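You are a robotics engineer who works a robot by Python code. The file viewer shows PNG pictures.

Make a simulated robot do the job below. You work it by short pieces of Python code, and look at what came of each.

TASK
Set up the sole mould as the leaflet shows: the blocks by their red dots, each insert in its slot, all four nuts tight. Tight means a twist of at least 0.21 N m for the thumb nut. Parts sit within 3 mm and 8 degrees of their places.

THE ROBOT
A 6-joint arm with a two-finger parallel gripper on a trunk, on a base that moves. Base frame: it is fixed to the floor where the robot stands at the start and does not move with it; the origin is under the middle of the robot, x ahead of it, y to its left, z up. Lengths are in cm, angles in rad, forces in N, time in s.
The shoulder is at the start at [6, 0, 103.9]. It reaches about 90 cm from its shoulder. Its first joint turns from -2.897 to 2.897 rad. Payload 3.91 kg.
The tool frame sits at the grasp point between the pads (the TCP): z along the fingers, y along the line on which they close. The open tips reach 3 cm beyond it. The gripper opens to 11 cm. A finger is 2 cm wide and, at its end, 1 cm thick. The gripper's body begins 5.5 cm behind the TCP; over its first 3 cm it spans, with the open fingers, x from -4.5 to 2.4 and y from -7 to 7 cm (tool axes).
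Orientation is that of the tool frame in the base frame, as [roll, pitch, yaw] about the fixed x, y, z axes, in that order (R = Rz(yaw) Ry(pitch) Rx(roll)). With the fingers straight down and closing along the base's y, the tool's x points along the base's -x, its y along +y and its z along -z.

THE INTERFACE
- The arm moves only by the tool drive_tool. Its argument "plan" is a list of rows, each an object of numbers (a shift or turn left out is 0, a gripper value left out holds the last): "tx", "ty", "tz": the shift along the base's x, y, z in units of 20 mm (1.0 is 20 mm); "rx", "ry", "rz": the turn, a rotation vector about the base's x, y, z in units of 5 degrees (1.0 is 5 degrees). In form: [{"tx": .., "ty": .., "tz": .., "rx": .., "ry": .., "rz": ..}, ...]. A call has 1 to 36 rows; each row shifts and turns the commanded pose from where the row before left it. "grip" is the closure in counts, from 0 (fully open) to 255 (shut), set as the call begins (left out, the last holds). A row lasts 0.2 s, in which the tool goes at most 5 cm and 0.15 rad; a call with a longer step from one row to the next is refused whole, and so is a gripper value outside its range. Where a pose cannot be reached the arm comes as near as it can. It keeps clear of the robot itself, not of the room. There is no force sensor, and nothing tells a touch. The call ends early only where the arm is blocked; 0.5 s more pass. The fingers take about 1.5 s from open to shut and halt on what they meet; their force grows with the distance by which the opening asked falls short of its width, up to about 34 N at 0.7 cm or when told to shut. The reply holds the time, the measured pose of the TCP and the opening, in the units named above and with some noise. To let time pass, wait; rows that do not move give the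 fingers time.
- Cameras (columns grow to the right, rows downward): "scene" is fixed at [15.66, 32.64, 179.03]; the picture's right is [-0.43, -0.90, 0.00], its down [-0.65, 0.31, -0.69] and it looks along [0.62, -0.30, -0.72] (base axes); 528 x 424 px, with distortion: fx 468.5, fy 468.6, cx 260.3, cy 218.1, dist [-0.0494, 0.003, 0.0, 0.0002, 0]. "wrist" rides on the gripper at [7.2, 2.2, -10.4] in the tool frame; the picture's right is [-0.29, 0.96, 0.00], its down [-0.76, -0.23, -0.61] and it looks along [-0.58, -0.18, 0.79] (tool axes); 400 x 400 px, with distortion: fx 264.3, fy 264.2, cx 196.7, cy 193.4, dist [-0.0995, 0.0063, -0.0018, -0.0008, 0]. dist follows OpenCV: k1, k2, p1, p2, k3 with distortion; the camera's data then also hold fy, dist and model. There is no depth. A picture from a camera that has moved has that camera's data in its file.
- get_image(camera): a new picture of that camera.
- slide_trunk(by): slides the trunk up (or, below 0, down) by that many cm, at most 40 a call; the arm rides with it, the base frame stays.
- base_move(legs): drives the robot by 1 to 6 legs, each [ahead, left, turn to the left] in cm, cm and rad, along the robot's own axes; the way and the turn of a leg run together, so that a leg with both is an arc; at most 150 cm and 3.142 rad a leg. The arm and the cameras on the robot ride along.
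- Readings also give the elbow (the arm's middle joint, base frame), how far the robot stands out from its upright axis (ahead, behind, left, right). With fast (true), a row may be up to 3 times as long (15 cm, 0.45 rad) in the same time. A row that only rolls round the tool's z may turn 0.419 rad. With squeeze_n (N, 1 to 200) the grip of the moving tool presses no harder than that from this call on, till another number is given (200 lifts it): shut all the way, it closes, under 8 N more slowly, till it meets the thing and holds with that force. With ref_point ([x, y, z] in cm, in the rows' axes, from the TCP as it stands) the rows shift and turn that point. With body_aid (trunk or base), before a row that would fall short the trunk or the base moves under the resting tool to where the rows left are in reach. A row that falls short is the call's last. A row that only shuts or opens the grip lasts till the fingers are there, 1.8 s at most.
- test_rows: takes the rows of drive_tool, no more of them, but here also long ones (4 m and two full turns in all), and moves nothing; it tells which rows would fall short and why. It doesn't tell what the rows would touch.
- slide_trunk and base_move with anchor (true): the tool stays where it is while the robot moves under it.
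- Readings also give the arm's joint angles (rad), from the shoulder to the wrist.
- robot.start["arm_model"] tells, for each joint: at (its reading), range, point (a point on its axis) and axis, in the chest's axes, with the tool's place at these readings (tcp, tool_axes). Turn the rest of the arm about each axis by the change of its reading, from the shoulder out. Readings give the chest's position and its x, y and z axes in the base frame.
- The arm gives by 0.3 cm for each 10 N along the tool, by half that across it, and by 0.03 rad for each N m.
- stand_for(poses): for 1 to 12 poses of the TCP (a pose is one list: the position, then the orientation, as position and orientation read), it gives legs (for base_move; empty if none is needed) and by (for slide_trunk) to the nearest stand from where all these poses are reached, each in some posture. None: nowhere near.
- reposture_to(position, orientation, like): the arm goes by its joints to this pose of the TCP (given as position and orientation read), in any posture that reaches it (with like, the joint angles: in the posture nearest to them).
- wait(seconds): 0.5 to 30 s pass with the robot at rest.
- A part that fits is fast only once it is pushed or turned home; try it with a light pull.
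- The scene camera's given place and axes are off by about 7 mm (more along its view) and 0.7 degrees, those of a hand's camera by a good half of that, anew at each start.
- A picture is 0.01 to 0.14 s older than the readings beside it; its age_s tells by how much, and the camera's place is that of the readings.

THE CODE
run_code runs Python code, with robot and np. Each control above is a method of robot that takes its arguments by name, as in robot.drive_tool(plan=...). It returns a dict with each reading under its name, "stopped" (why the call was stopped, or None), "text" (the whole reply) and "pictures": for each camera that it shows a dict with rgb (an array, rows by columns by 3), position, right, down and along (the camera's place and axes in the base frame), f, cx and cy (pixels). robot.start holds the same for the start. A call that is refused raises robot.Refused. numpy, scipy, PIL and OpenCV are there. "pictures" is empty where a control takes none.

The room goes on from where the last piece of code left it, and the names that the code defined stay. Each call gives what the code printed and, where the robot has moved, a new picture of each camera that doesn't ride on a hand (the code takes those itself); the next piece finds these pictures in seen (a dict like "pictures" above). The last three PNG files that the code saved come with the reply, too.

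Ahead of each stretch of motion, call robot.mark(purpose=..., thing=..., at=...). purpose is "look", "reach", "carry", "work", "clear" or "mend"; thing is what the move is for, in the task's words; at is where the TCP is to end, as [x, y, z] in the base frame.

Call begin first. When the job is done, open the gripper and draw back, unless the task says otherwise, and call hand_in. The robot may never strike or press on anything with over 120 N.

Request:
begin()

```text
The code runs in /workdir/runs/start0.
time_s: 0.0
position: [25.52, -22.47, 112.68]
orientation: [3.141, 0.0, -3.14]
finger_gap: 11.01
joint angles: [0.853, -0.003, 0.0, 1.7, 0.0, 1.445, -0.853]
elbow: [3.89, 2.52, 140.49]
trunk travel left (down, up): [-47.9, 11.1]
robot x, y, heading: [0.09, -0.03, 0.002]
stands out: [31.0, 29.6, 29.6, 29.6]
chest position: [-0.0, -0.05, 104.04]
chest axes: [[1.0, 0.0, 0.0], [0.0, 1.0, -0.0001], [0.0, 0.0001, 1.0]]
at 0 s; pictures: scene
```

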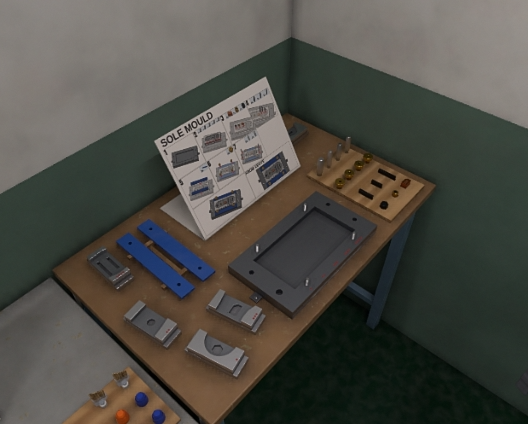

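```python
import cv2, json
from PIL import Image
print(robot.start.keys())
for k,v in robot.start.items():
    if k!='pictures': print(k, v)
p=robot.start['pictures']['scene']
print({k:v for k,v in p.items() if k!='rgb'})
im=Image.fromarray(p['rgb']); im.resize((528*3,424*3),Image.LANCZOS).save('s0.png')
w=robot.get_image(camera='wrist')
print(w['text'])
pw=w['pictures']['wrist']
print({k:v for k,v in pw.items() if k!='rgb'})
Image.fromarray(pw['rgb']).resize((1200,1200),Image.LANCZOS).save('w0.png')
```

```text
dict_keys(['stopped', 'text', 'time_s', 'position', 'orientation', 'finger_gap', 'joint angles', 'elbow', 'trunk travel left (down, up)', 'robot x, y, heading', 'stands out', 'chest position', 'chest axes', 'pictures', 'arm_model'])
stopped None
text time_s: 0.0
position: [25.52, -22.47, 112.68]
orientation: [3.141, 0.0, -3.14]
finger_gap: 11.01
joint angles: [0.853, -0.003, 0.0, 1.7, 0.0, 1.445, -0.853]
elbow: [3.89, 2.52, 140.49]
trunk travel left (down, up): [-47.9, 11.1]
robot x, y, heading: [0.09, -0.03, 0.002]
stands out: [31.0, 29.6, 29.6, 29.6]
chest position: [-0.0, -0.05, 104.04]
chest axes: [[1.0, 0.0, 0.0], [0.0, 1.0, -0.0001], [0.0, 0.0001, 1.0]]
time_s 0.0
position [25.52, -22.47, 112.68]
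orientation [3.141, 0.0, -3.14]
finger_gap 11.01
joint angles [0.853, -0.003, 0.0, 1.7, 0.0, 1.445, -0.853]
elbow [3.89, 2.52, 140.49]
trunk travel left (down, up) [-47.9, 11.1]
robot x, y, heading [0.09, -0.03, 0.002]
stands out [31.0, 29.6, 29.6, 29.6]
chest position [-0.0, -0.05, 104.04]
chest axes [[1.0, 0.0, 0.0], [0.0, 1.0, -0.0001], [0.0, 0.0001, 1.0]]
arm_model {'at': [0.85364, -0.00419, 0.0, 1.70013, 0.0, 1.44566, -0.85364], 'range': [[-2.86234, 2.86234], [-1.46608, 2.05949], [0.0, 0.0], [0.03491, 2.6529], [-2.86234, 2.86234], [-2.00713, 2.00713], [-3.00197, 3.00197]], 'point': [[6.0, -0.01, -16.55], [6.0, -0.01, 0.02], [5.97, 0.02, 10.94], [3.93, 2.36, 36.4], [10.69, -5.4, 32.08], [25.59, -22.48, 29.23], [25.59, -22.48, 22.23]], 'axis': [[0.0, 0.0001, -1.0], [0.7537, 0.6573, 0.0001], [0.0, 0.0, 0.0], [0.7537, 0.6573, 0.0001], [0.6521, -0.7478, -0.1249], [0.7537, 0.6573, 0.0], [0.0, 0.0001, -1.0]], 'slides': [False, False, False, False, False, False, False], 'tcp': [25.59, -22.48, 8.73], 'tool_axes': [[-1.0, 0.0, 0.0], [0.0, 1.0, 0.0001], [0.0, 0.0001, -1.0]]}
{'position': array([ 15.66,  32.64, 179.03]), 'right': array([-0.4299, -0.9029,  0.    ]), 'down': array([-0.654 ,  0.3114, -0.6894]), 'along': array([ 0.6224, -0.2964, -0.7244]), 'f': 468.5, 'cx': 260.3, 'cy': 218.1, 'fy': 468.6, 'dist': array([-0.0494,  0.003 ,  0.    ,  0.0002,  0.    ]), 'model': 'radial', 'age_s': 0.035}
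taken
{'position': array([ 18.38, -20.23, 123.04]), 'right': array([ 2.908e-01,  9.568e-01, -6.000e-04]), 'down': array([ 0.7591, -0.2303,  0.6089]), 'along': array([ 0.5824, -0.1775, -0.7933]), 'f': 264.3, 'cx': 196.7, 'cy': 193.4, 'fy': 264.2, 'dist': array([-0.0995,  0.0063, -0.0018, -0.0008,  0.    ]), 'model': 'radial', 'age_s': 0.029}
at 0 s; pictures: s0.png, w0.png
```

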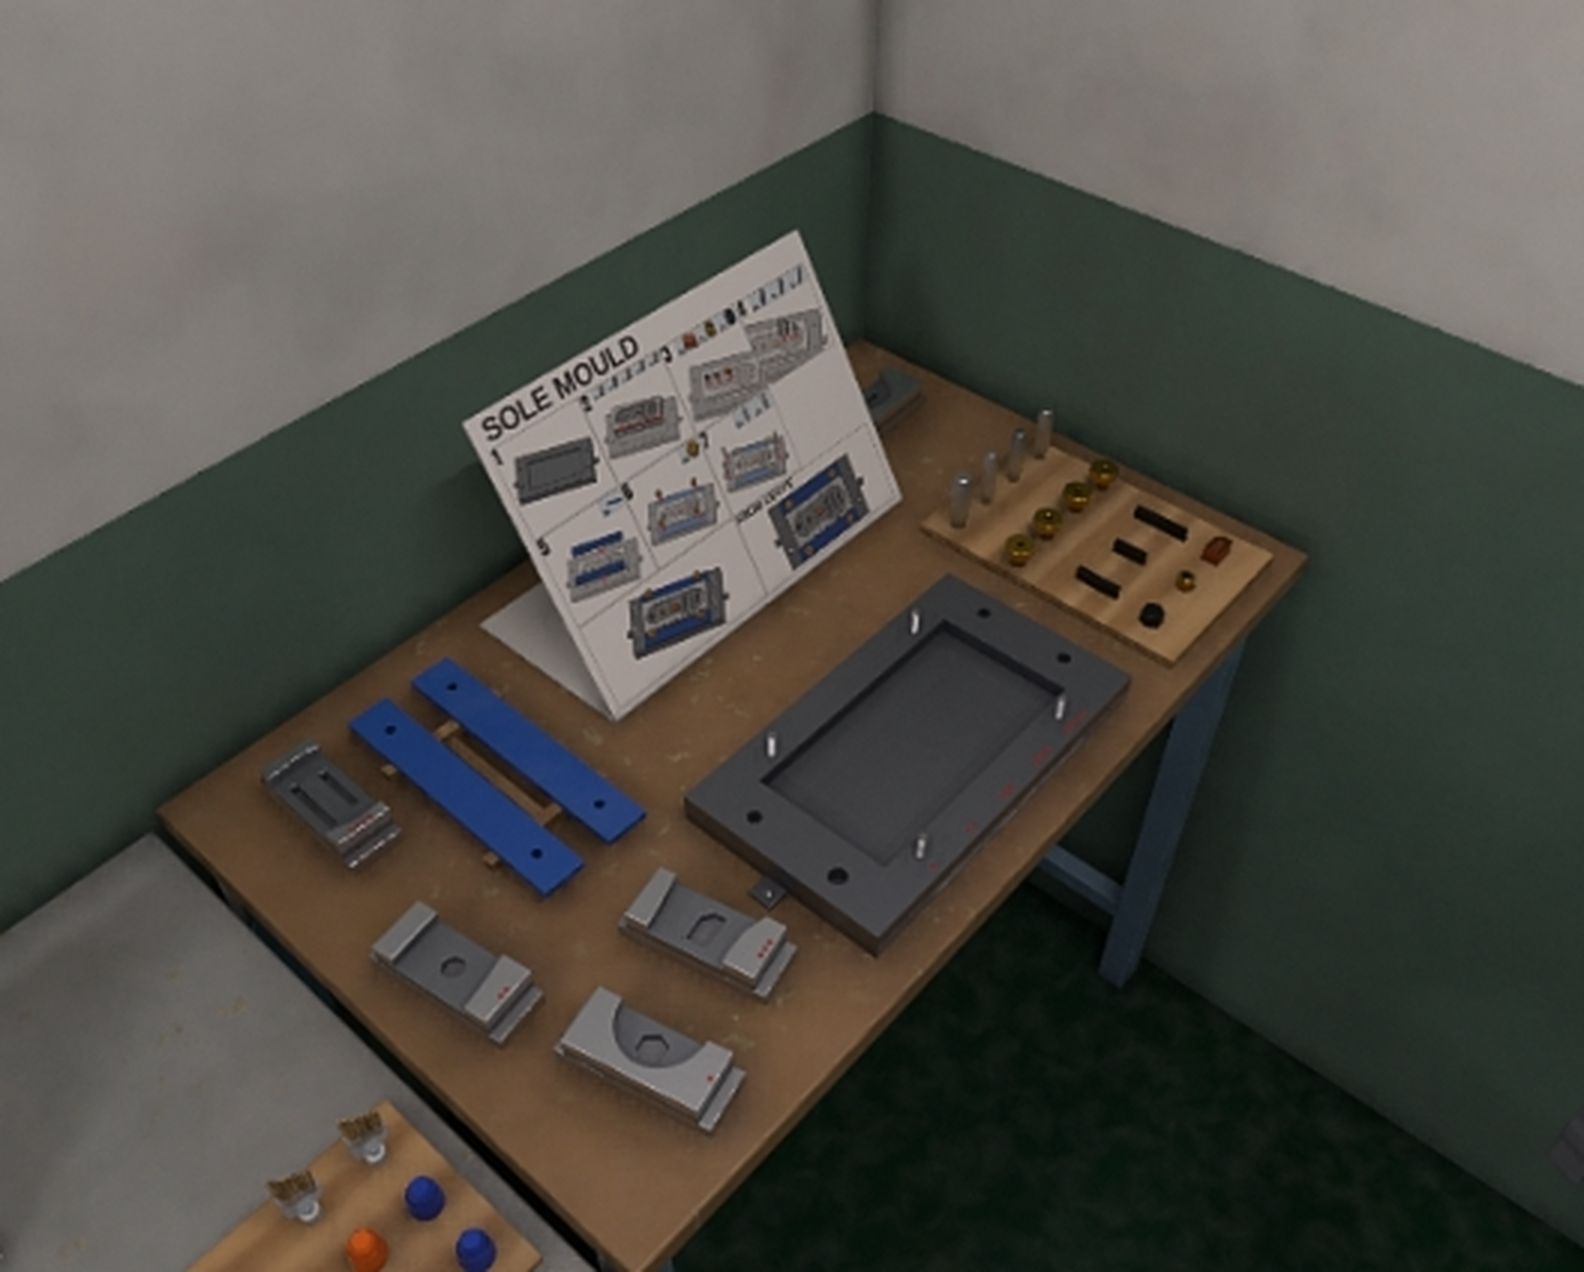

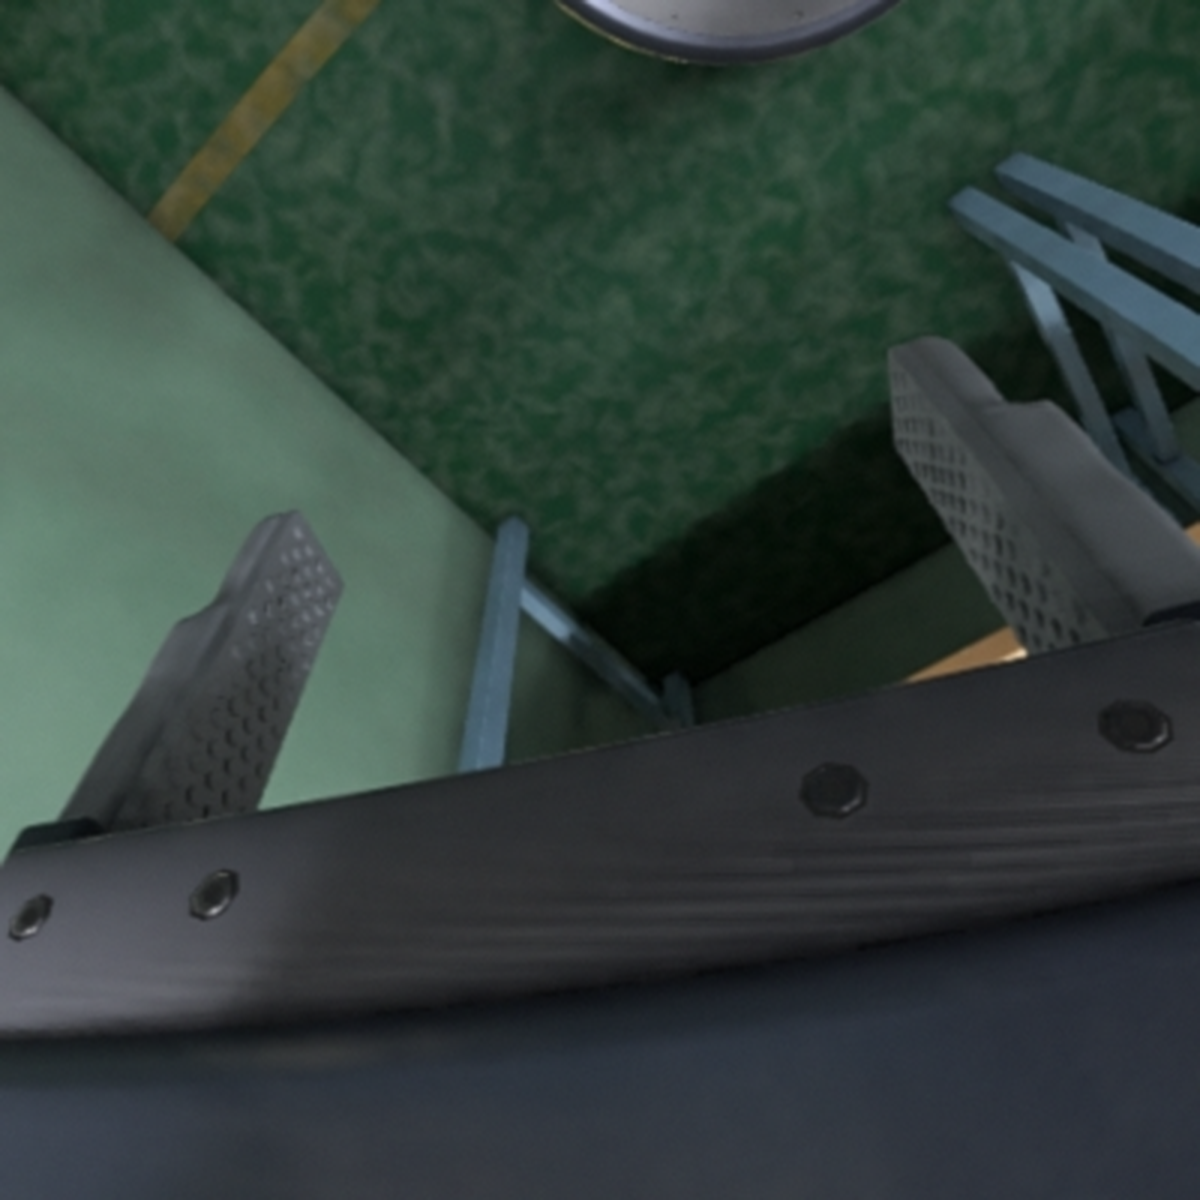

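```python
from scipy.spatial.transform import Rotation as Rot
def Kof(p): return np.array([[p['f'],0,p['cx']],[0,p.get('fy',p['f']),p['cy']],[0,0,1.]])
def Rof(p):
    R=np.array([p['right'],p['down'],p['along']],float)
    u,s,vt=np.linalg.svd(R); return u@vt
def ray(p,uv):
    n=cv2.undistortPointsIter(np.array(uv,float).reshape(-1,1,2),Kof(p),np.array(p['dist'],float),None,None,(cv2.TERM_CRITERIA_COUNT|cv2.TERM_CRITERIA_EPS,50,1e-9)).reshape(-1,2)
    d=np.c_[n,np.ones(len(n))]@Rof(p)
    return d/np.linalg.norm(d,axis=1,keepdims=True)
def onz(p,uv,z):
    d=ray(p,uv); o=np.array(p['position'],float)
    t=(z-o[2])/d[:,2]
    return o+d*t[:,None]
def proj(p,P):
    P=np.array(P,float).reshape(-1,3)
    c=(P-np.array(p['position']))@Rof(p).T
    uv,_=cv2.projectPoints(c,np.zeros(3),np.zeros(3),Kof(p),np.array(p['dist'],float))
    return uv.reshape(-1,2)
def stack(cam,n=8):
    ps=[robot.get_image(camera=cam)['pictures'][cam] for i in range(n)]
    q=dict(ps[-1]); q['rgb']=np.mean([x['rgb'].astype(float) for x in ps],0)
    for k in ['position','right','down','along']: q[k]=np.mean([x[k] for x in ps],0)
    return q
def crop(p,x0,y0,x1,y1,s,name,gain=1.0,gamma=1.0):
    a=np.clip(p['rgb'].astype(float)*gain,0,255)
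    a=255*(a/255)**gamma
    im=Image.fromarray(a.astype(np.uint8)).crop((x0,y0,x1,y1)).resize(((x1-x0)*s,(y1-y0)*s),Image.BICUBIC)
    im.save(name)
S0=stack('scene',12)
crop(S0,145,70,315,245,8,'a.png',1.4)
crop(S0,280,110,445,240,9,'b.png',1.6)
crop(S0,75,210,295,390,7,'c.png',1.5)
print(onz(S0,[(373,328)],0))
for z in (70,75,80,85,90):
    print(z,onz(S0,[(436,186),(288,113),(53,270),(214,424)],z).round(1).tolist())
```

```text
[[ 89.17561507 -56.43906331   0.        ]]
70 [[97.0, -73.5, 70.0], [158.1, -47.8, 70.0], [116.5, 52.0, 70.0], [55.3, 25.4, 70.0]]
75 [[93.3, -68.6, 75.0], [151.6, -44.1, 75.0], [111.9, 51.1, 75.0], [53.5, 25.8, 75.0]]
80 [[89.6, -63.8, 80.0], [145.1, -40.4, 80.0], [107.3, 50.2, 80.0], [51.7, 26.1, 80.0]]
85 [[85.8, -58.9, 85.0], [138.5, -36.7, 85.0], [102.6, 49.3, 85.0], [49.9, 26.4, 85.0]]
90 [[82.1, -54.0, 90.0], [132.0, -33.0, 90.0], [98.0, 48.4, 90.0], [48.1, 26.8, 90.0]]
at 0 s; pictures: a.png, b.png, c.png
```

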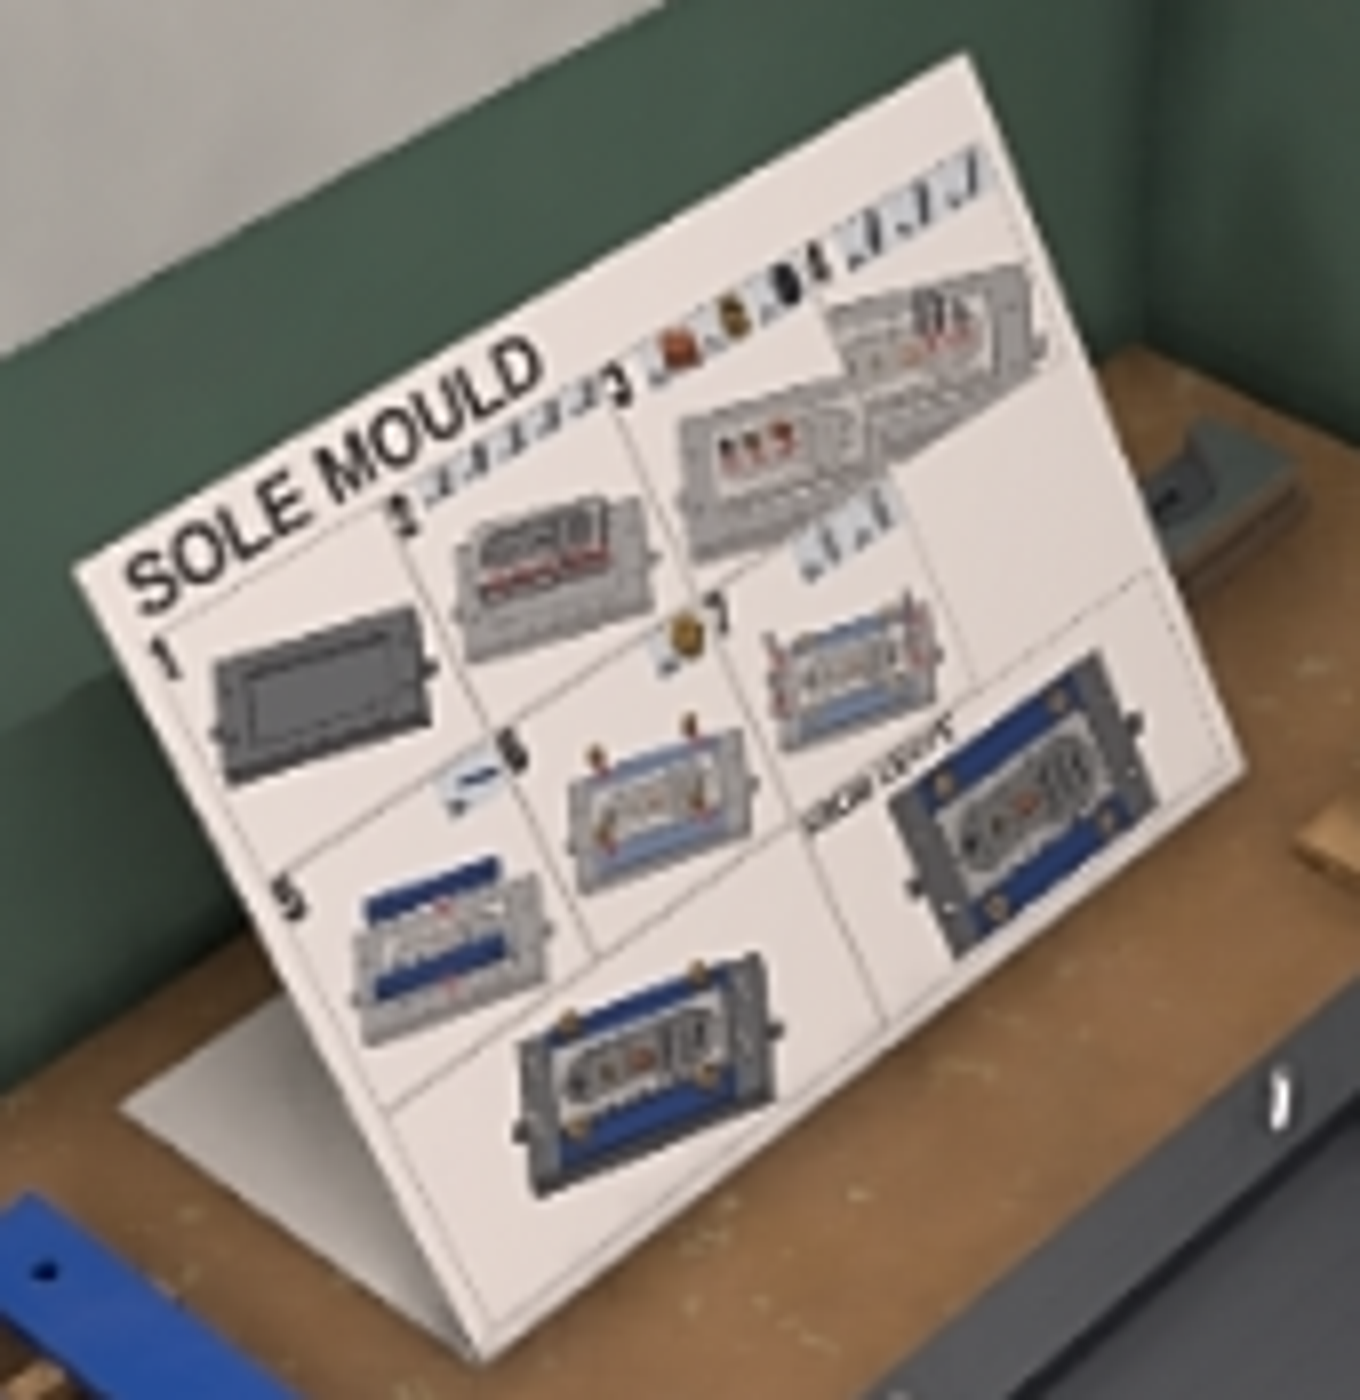

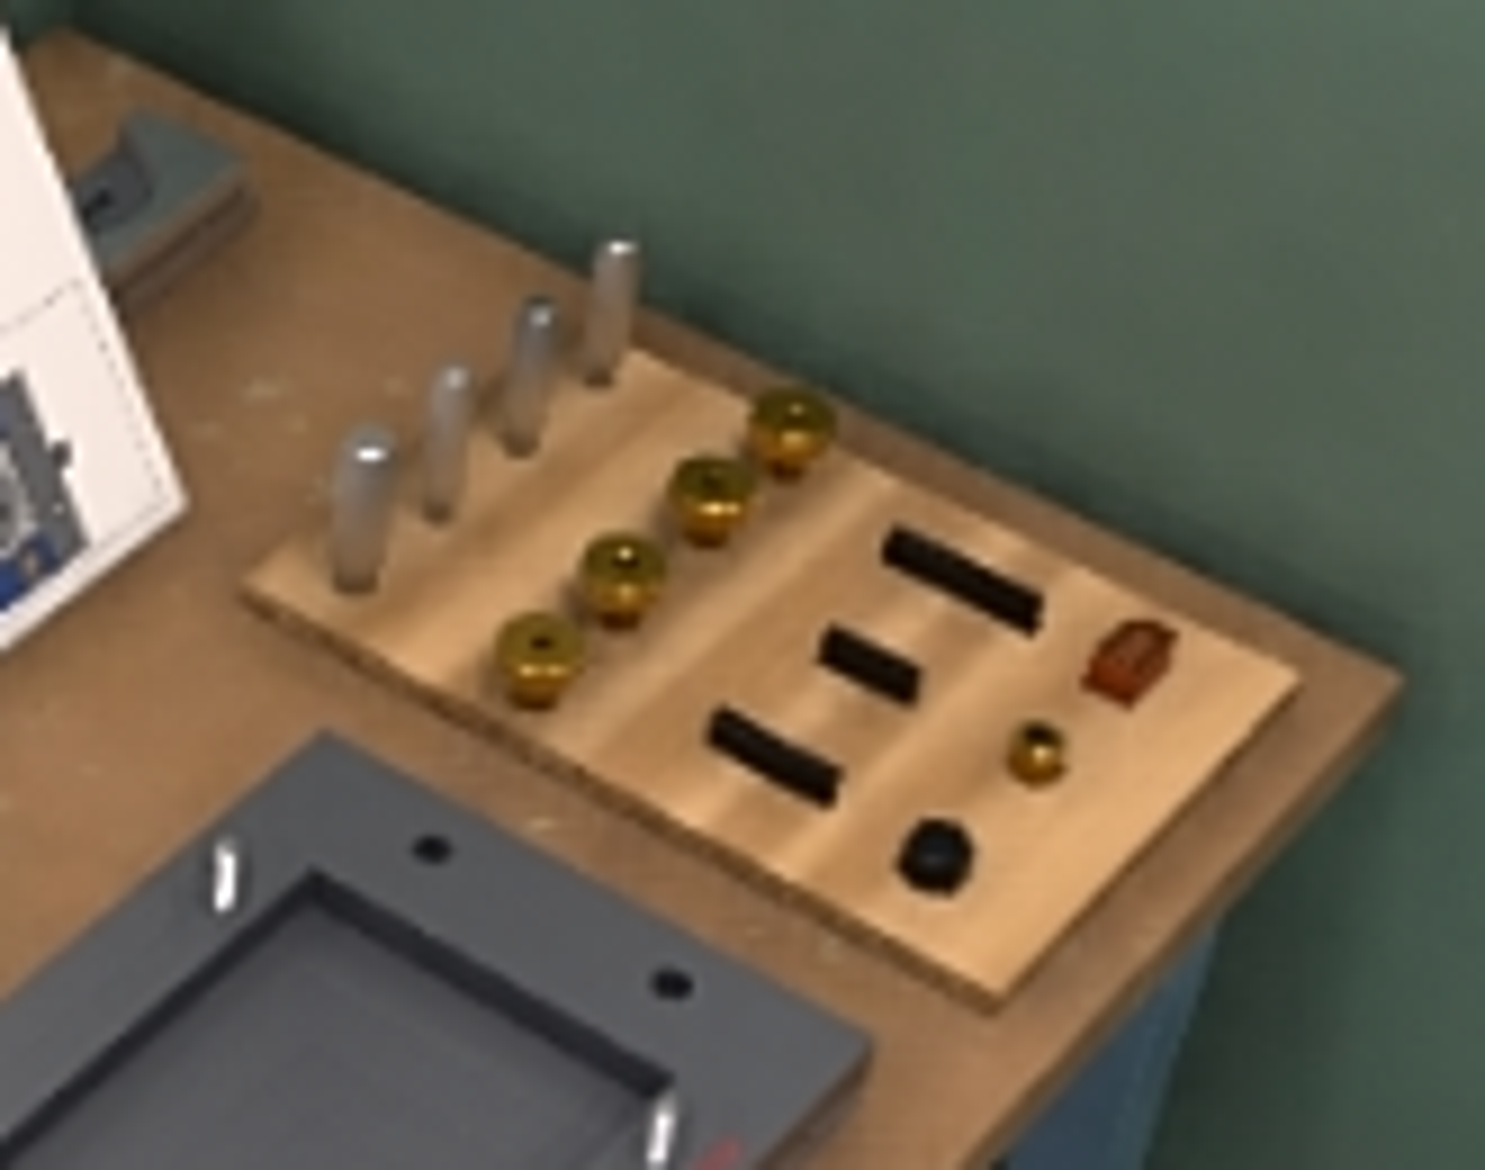

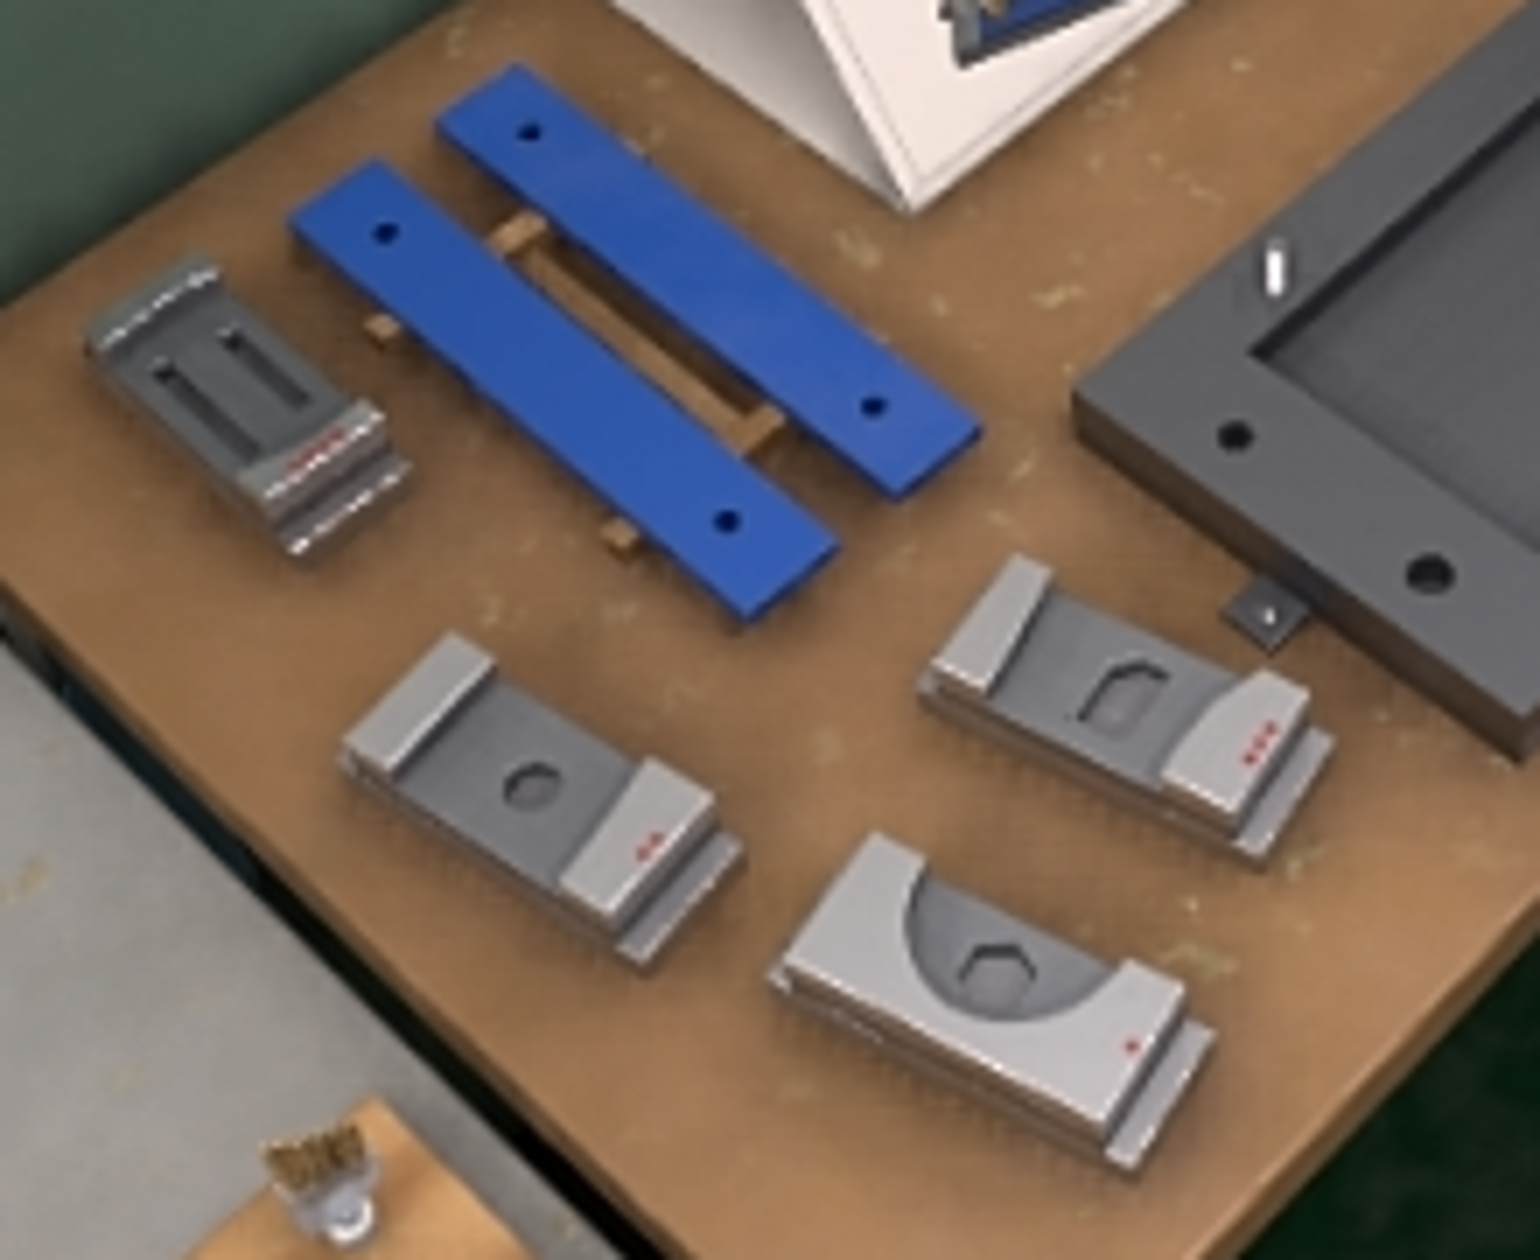

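```python
crop(S0,220,180,385,325,9,'a.png',1.8)
crop(S0,330,170,450,340,7,'b.png',2.5)
# leg geometry
for z in (80,82,84,86,88):
    c=onz(S0,[(436,185.5),(287,113.5),(53,270)],z)
    e1=c[1]-c[0]; e2=c[2]-c[1]
    print(z,c.round(1).tolist(),np.linalg.norm(e1).round(1),np.linalg.norm(e2).round(1),np.degrees(np.arctan2(e1[1],e1[0])).round(2),np.degrees(np.arctan2(e2[1],e2[0])).round(2))
A=0.40
def uvz(P):
    P=np.array(P,float).reshape(-1,3); c,s=np.cos(A),np.sin(A)
    return np.c_[P[:,0]*c+P[:,1]*s,-P[:,0]*s+P[:,1]*c,P[:,2]]
def xyz(P):
    P=np.array(P,float).reshape(-1,3); c,s=np.cos(A),np.sin(A)
    return np.c_[P[:,0]*c-P[:,1]*s,P[:,0]*s+P[:,1]*c,P[:,2]]
Z=84
pts={'tabFR':((436,185.5),0),'tabBR':((287,113.5),0),'tabBL':((53,270),0),'b1':((217,349),2),'b2':((151,322),2),'b3':((235,309),2),'b4':((108,266),2),'b5':((292,133),2),
'frameBL':((228.3,266.5),2.5),'frameBR':((316,191),2.5),'frameFR':((377,226),2.5),'frameFL':((292,312),2.5),
'bar1':((155,264),2),'bar2':((176,250),2),'pin0':((319.5,174),1),'pin3':((346.5,152),1),'nut0':((339.5,188),1),'nut3':((367.5,162),1),'red':((405.5,184),1),'hex':((384,206),1),
'leafL':((205,239),0),'leafR':((300.5,166),0),'leafBack':((160,208),0)}
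for k,(px,h) in pts.items(): print(k,uvz(onz(S0,[px],Z+h)).round(1))
print('leg',uvz(onz(S0,[(373,328),(367,325),(379,323)],0)).round(1))
```

```text
80 [[89.8, -63.9, 80.0], [144.9, -39.9, 80.0], [107.3, 50.2, 80.0]] 60.2 97.7 23.51 112.68
82 [[88.3, -62.0, 82.0], [142.3, -38.4, 82.0], [105.4, 49.9, 82.0]] 59.0 95.7 23.51 112.68
84 [[86.8, -60.0, 84.0], [139.7, -37.0, 84.0], [103.6, 49.5, 84.0]] 57.7 93.7 23.51 112.68
86 [[85.3, -58.1, 86.0], [137.1, -35.5, 86.0], [101.7, 49.2, 86.0]] 56.5 91.8 23.51 112.68
88 [[83.8, -56.1, 88.0], [134.5, -34.0, 88.0], [99.9, 48.8, 88.0]] 55.3 89.8 23.51 112.68
tabFR [[ 56.5 -89.1  84. ]]
tabBR [[114.3 -88.5  84. ]]
tabBL [[114.7   5.3  84. ]]
b1 [[66.9 -6.6 86. ]]
b2 [[82.9 -1.3 86. ]]
b3 [[ 71.  -16.6  86. ]]
b4 [[103.5  -4.4  86. ]]
b5 [[104.  -78.4  86. ]]
frameBL [[ 80.5 -24.2  86.5]]
frameBR [[ 80.8 -60.6  86.5]]
frameFR [[ 60.2 -60.5  86.5]]
frameFL [[ 60.4 -24.5  86.5]]
bar1 [[ 95.2 -12.7  86. ]]
bar2 [[ 94.6 -19.3  86. ]]
pin0 [[ 85.4 -68.8  85. ]]
pin3 [[ 85.3 -83.2  85. ]]
nut0 [[ 77.2 -67.7  85. ]]
nut3 [[ 77.6 -83.4  85. ]]
red [[ 63.4 -82.3  85. ]]
hex [[ 63.4 -69.9  85. ]]
leafL [[ 93.2 -28.   84. ]]
leafR [[ 92.8 -68.9  84. ]]
leafBack [[111.3 -27.5  84. ]]
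leg [[ 60.2 -86.7   0. ]
 [ 62.9 -86.2   0. ]
 [ 59.5 -90.6   0. ]]
at 0 s; pictures: a.png, b.png
```

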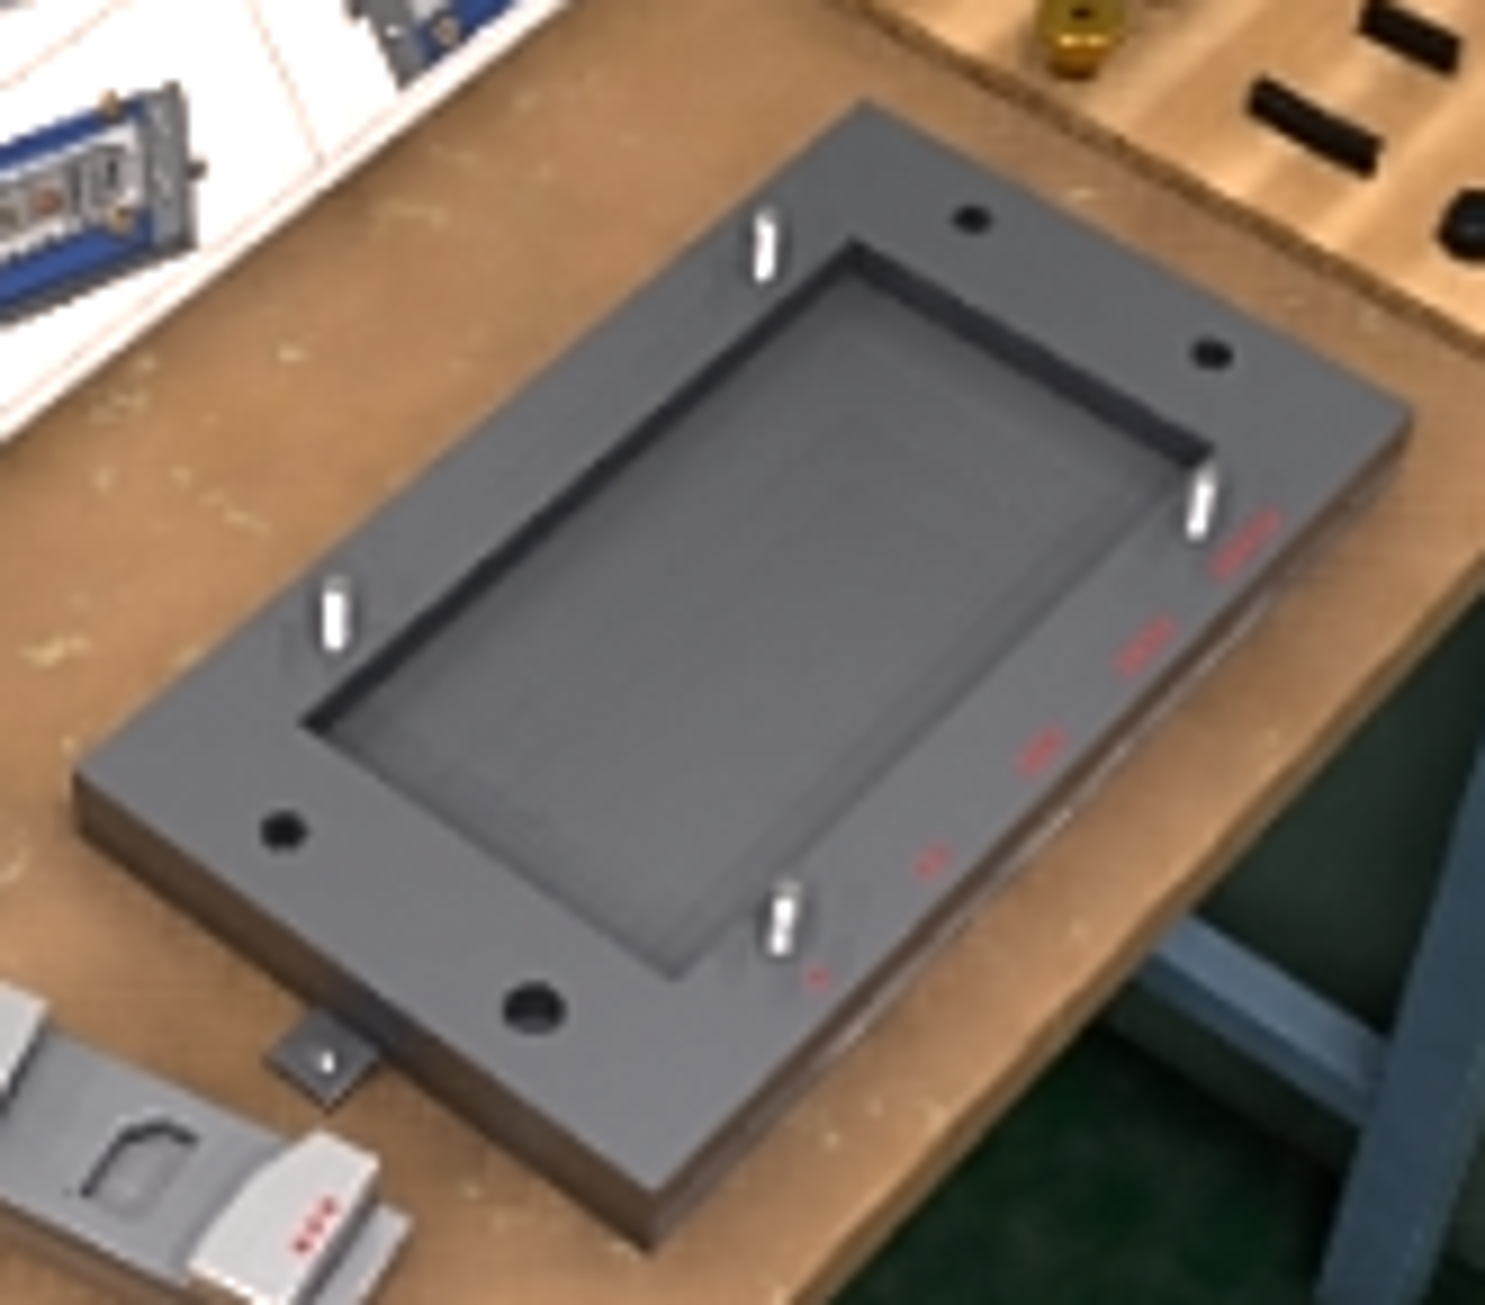

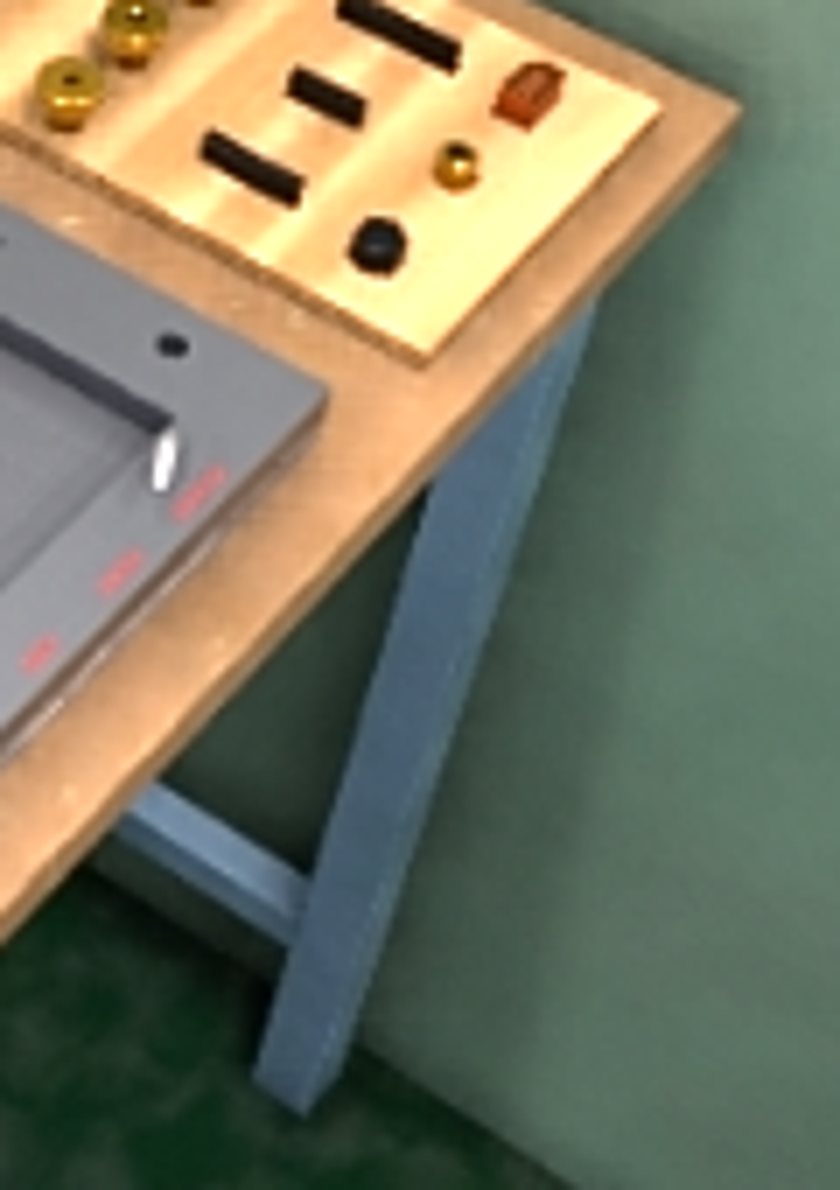

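```python
import time
rs=[robot.get_image(camera='wrist') for i in range(10)]
print(rs[0].keys(), rs[0]['text'])
P=np.array([r['pictures']['wrist']['position'] for r in rs]); print(P, P.std(0))
P=np.array([r['pictures']['wrist']['along'] for r in rs]); print(P.std(0))
print(np.std([r['pictures']['wrist']['rgb'].astype(float) for r in rs],0).mean())
print([m for m in dir(robot) if not m.startswith('_')])
def Rtool(yaw,pitch=0.0,roll=0.0):
    # yaw: table-relative turn about the vertical; 0 = camera on the robot's side, fingers close along v. pitch>0: fingers lean forward
    return Rot.from_euler('z',A+yaw).as_matrix()@Rot.from_euler('y',-pitch).as_matrix()@Rot.from_euler('x',roll).as_matrix()@np.diag([-1.,1,-1])
def rpy(R): return Rot.from_matrix(R).as_euler('xyz')
def pose(u,v,z,yaw): return list(xyz([u,v,z])[0])+list(rpy(Rtool(yaw)))
for L in ([pose(103.5,-4.4,88,np.pi/2),pose(70,-47,88,np.pi/2)],[pose(103.5,-4.4,88,np.pi/2),pose(104,-78,88,np.pi/2),pose(70,-47,88,np.pi/2)],[pose(70,-42,88,np.pi/2)]):
    print(robot.stand_for(poses=[[float(x) for x in p] for p in L])['text'])
# block size
c=np.array([(875,832),(787,968),(1105,1122),(1183,992)])/7+[75,210]-0.5
print(uvz(onz(S0,c,86.7)).round(2))
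c=np.array([(300,720),(855,238),(1215,448),(677,978),(335,650),(765,280),(1197,538),(780,955),(283,830),(972,218),(1212,354),(533,1008),(75,775),(866,100),(1415,412),(655,1195)])/9+[220,180]-0.5
print(uvz(onz(S0,c,86.5)).round(2))
c=np.array([(75,568),(965,52),(1247,770),(483,1362)])/8+[145,70]-0.5
for z in (105,108,110,112): print(uvz(onz(S0,c[:2],z)).round(1).tolist())
```

```text
dict_keys(['stopped', 'text', 'taken', 'pictures']) taken
[[ 18.38 -20.23 123.04]
 [ 18.38 -20.23 123.04]
 [ 18.38 -20.23 123.04]
 [ 18.38 -20.23 123.04]
 [ 18.38 -20.23 123.04]
 [ 18.38 -20.23 123.04]
 [ 18.38 -20.23 123.04]
 [ 18.38 -20.23 123.04]
 [ 18.38 -20.23 123.04]
 [ 18.38 -20.23 123.04]] [0.00000000e+00 3.55271368e-15 1.42108547e-14]
[1.11022302e-16 0.00000000e+00 1.11022302e-16]
2.798588812380074
['Refused', 'start']
legs: [[67.5, -7.5, 0.0], [0.0, 0.0, 0.524]]
by: -10.0
legs: [[67.5, -7.5, 0.0], [0.0, 0.0, 0.524]]
by: -10.0
legs: [[22.5, 0.0, 0.0]]
by: 0.0
[[73.1  -7.36 86.7 ]
 [71.65 -2.26 86.7 ]
 [60.82 -5.16 86.7 ]
 [61.98 -9.82 86.7 ]]
[[ 77.48 -29.87  86.5 ]
 [ 77.41 -55.45  86.5 ]
 [ 64.08 -55.5   86.5 ]
 [ 64.12 -30.05  86.5 ]
 [ 78.44 -32.4   86.5 ]
 [ 78.37 -52.14  86.5 ]
 [ 62.49 -52.18  86.5 ]
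 [ 62.53 -32.46  86.5 ]
 [ 75.25 -26.73  86.5 ]
 [ 75.2  -58.59  86.5 ]
 [ 66.3  -58.67  86.5 ]
 [ 66.37 -26.78  86.5 ]
 [ 80.82 -24.3   86.5 ]
 [ 80.93 -60.7   86.5 ]
 [ 60.39 -60.71  86.5 ]
 [ 60.35 -24.46  86.5 ]]
[[113.1, -31.1, 105.0], [113.0, -74.9, 105.0]]
[[109.7, -28.9, 108.0], [109.5, -70.9, 108.0]]
[[107.3, -27.4, 110.0], [107.2, -68.3, 110.0]]
[[105.0, -25.9, 112.0], [104.9, -65.6, 112.0]]
at 0 s; pictures: scene
```

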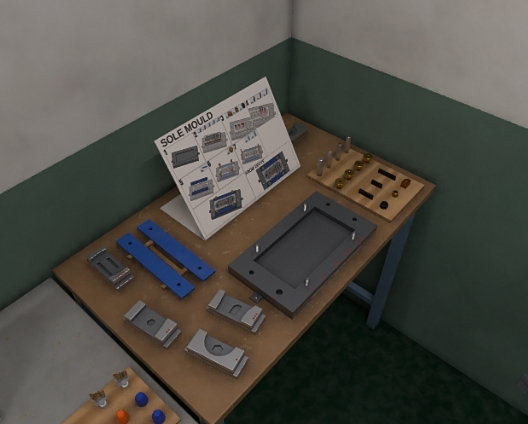

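```python
def leg_to(u,v,head,cur):
    x0,y0,h0=cur
    t=xyz([u,v,0])[0][:2]-[x0,y0]
    c,s=np.cos(h0),np.sin(h0)
    d=np.array([c*t[0]+s*t[1],-s*t[0]+c*t[1]])
    th=head-h0
    if abs(th)<1e-6: return [float(d[0]),float(d[1]),0.0]
    V=np.array([[np.sin(th),-(1-np.cos(th))],[1-np.cos(th),np.sin(th)]])/th
    a=np.linalg.solve(V,d)
    return [float(a[0]),float(a[1]),float(th)]
L=leg_to(24.5,-30,A,[0,0,0]); print(L)
e=xyz([24.5+25.5,-30-22.5,112.7])[0]
robot.mark(purpose='reach',thing='sole mould bench',at=[float(x) for x in e])
r=robot.base_move(legs=[L]); print(r['text'])
last=r
print(uvz(list(r['robot x, y, heading'][:2])+[0]))
W=[]
pw=stack('wrist',4); crop(pw,0,0,400,400,3,'w.png')
print({k:v for k,v in pw.items() if k!='rgb'})
ps=stack('scene',4); crop(ps,0,0,528,424,3,'s.png',1.5)
```

```text
[30.172458890375783, -24.69892925352136, 0.4]
time_s: 2.5
position: [66.54, -28.83, 112.68]
orientation: [-3.141, 0.001, -2.747]
finger_gap: 11.01
joint angles: [0.853, -0.003, 0.0, 1.7, 0.0, 1.445, -0.853]
elbow: [37.12, -14.32, 140.15]
trunk travel left (down, up): [-47.9, 11.1]
robot x, y, heading: [34.37, -18.12, 0.394]
stands out: [31.0, 29.6, 29.6, 29.6]
chest position: [34.27, -17.92, 103.95]
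chest axes: [[0.9234, 0.3839, 0.0004], [-0.3839, 0.9234, -0.0004], [-0.0005, 0.0002, 1.0]]
[[ 24.600606   -30.07393364   0.        ]]
{'position': array([ 59.09, -29.66, 123.1 ]), 'right': array([-9.810e-02,  9.951e-01, -1.000e-04]), 'down': array([0.7905, 0.078 , 0.6075]), 'along': array([ 0.6046,  0.0595, -0.7944]), 'f': 264.3, 'cx': 196.7, 'cy': 193.4, 'fy': 264.2, 'dist': array([-0.0995,  0.0063, -0.0018, -0.0008,  0.    ]), 'model': 'radial', 'age_s': 0.02}
at 2 s; pictures: scene, w.png, s.png
```

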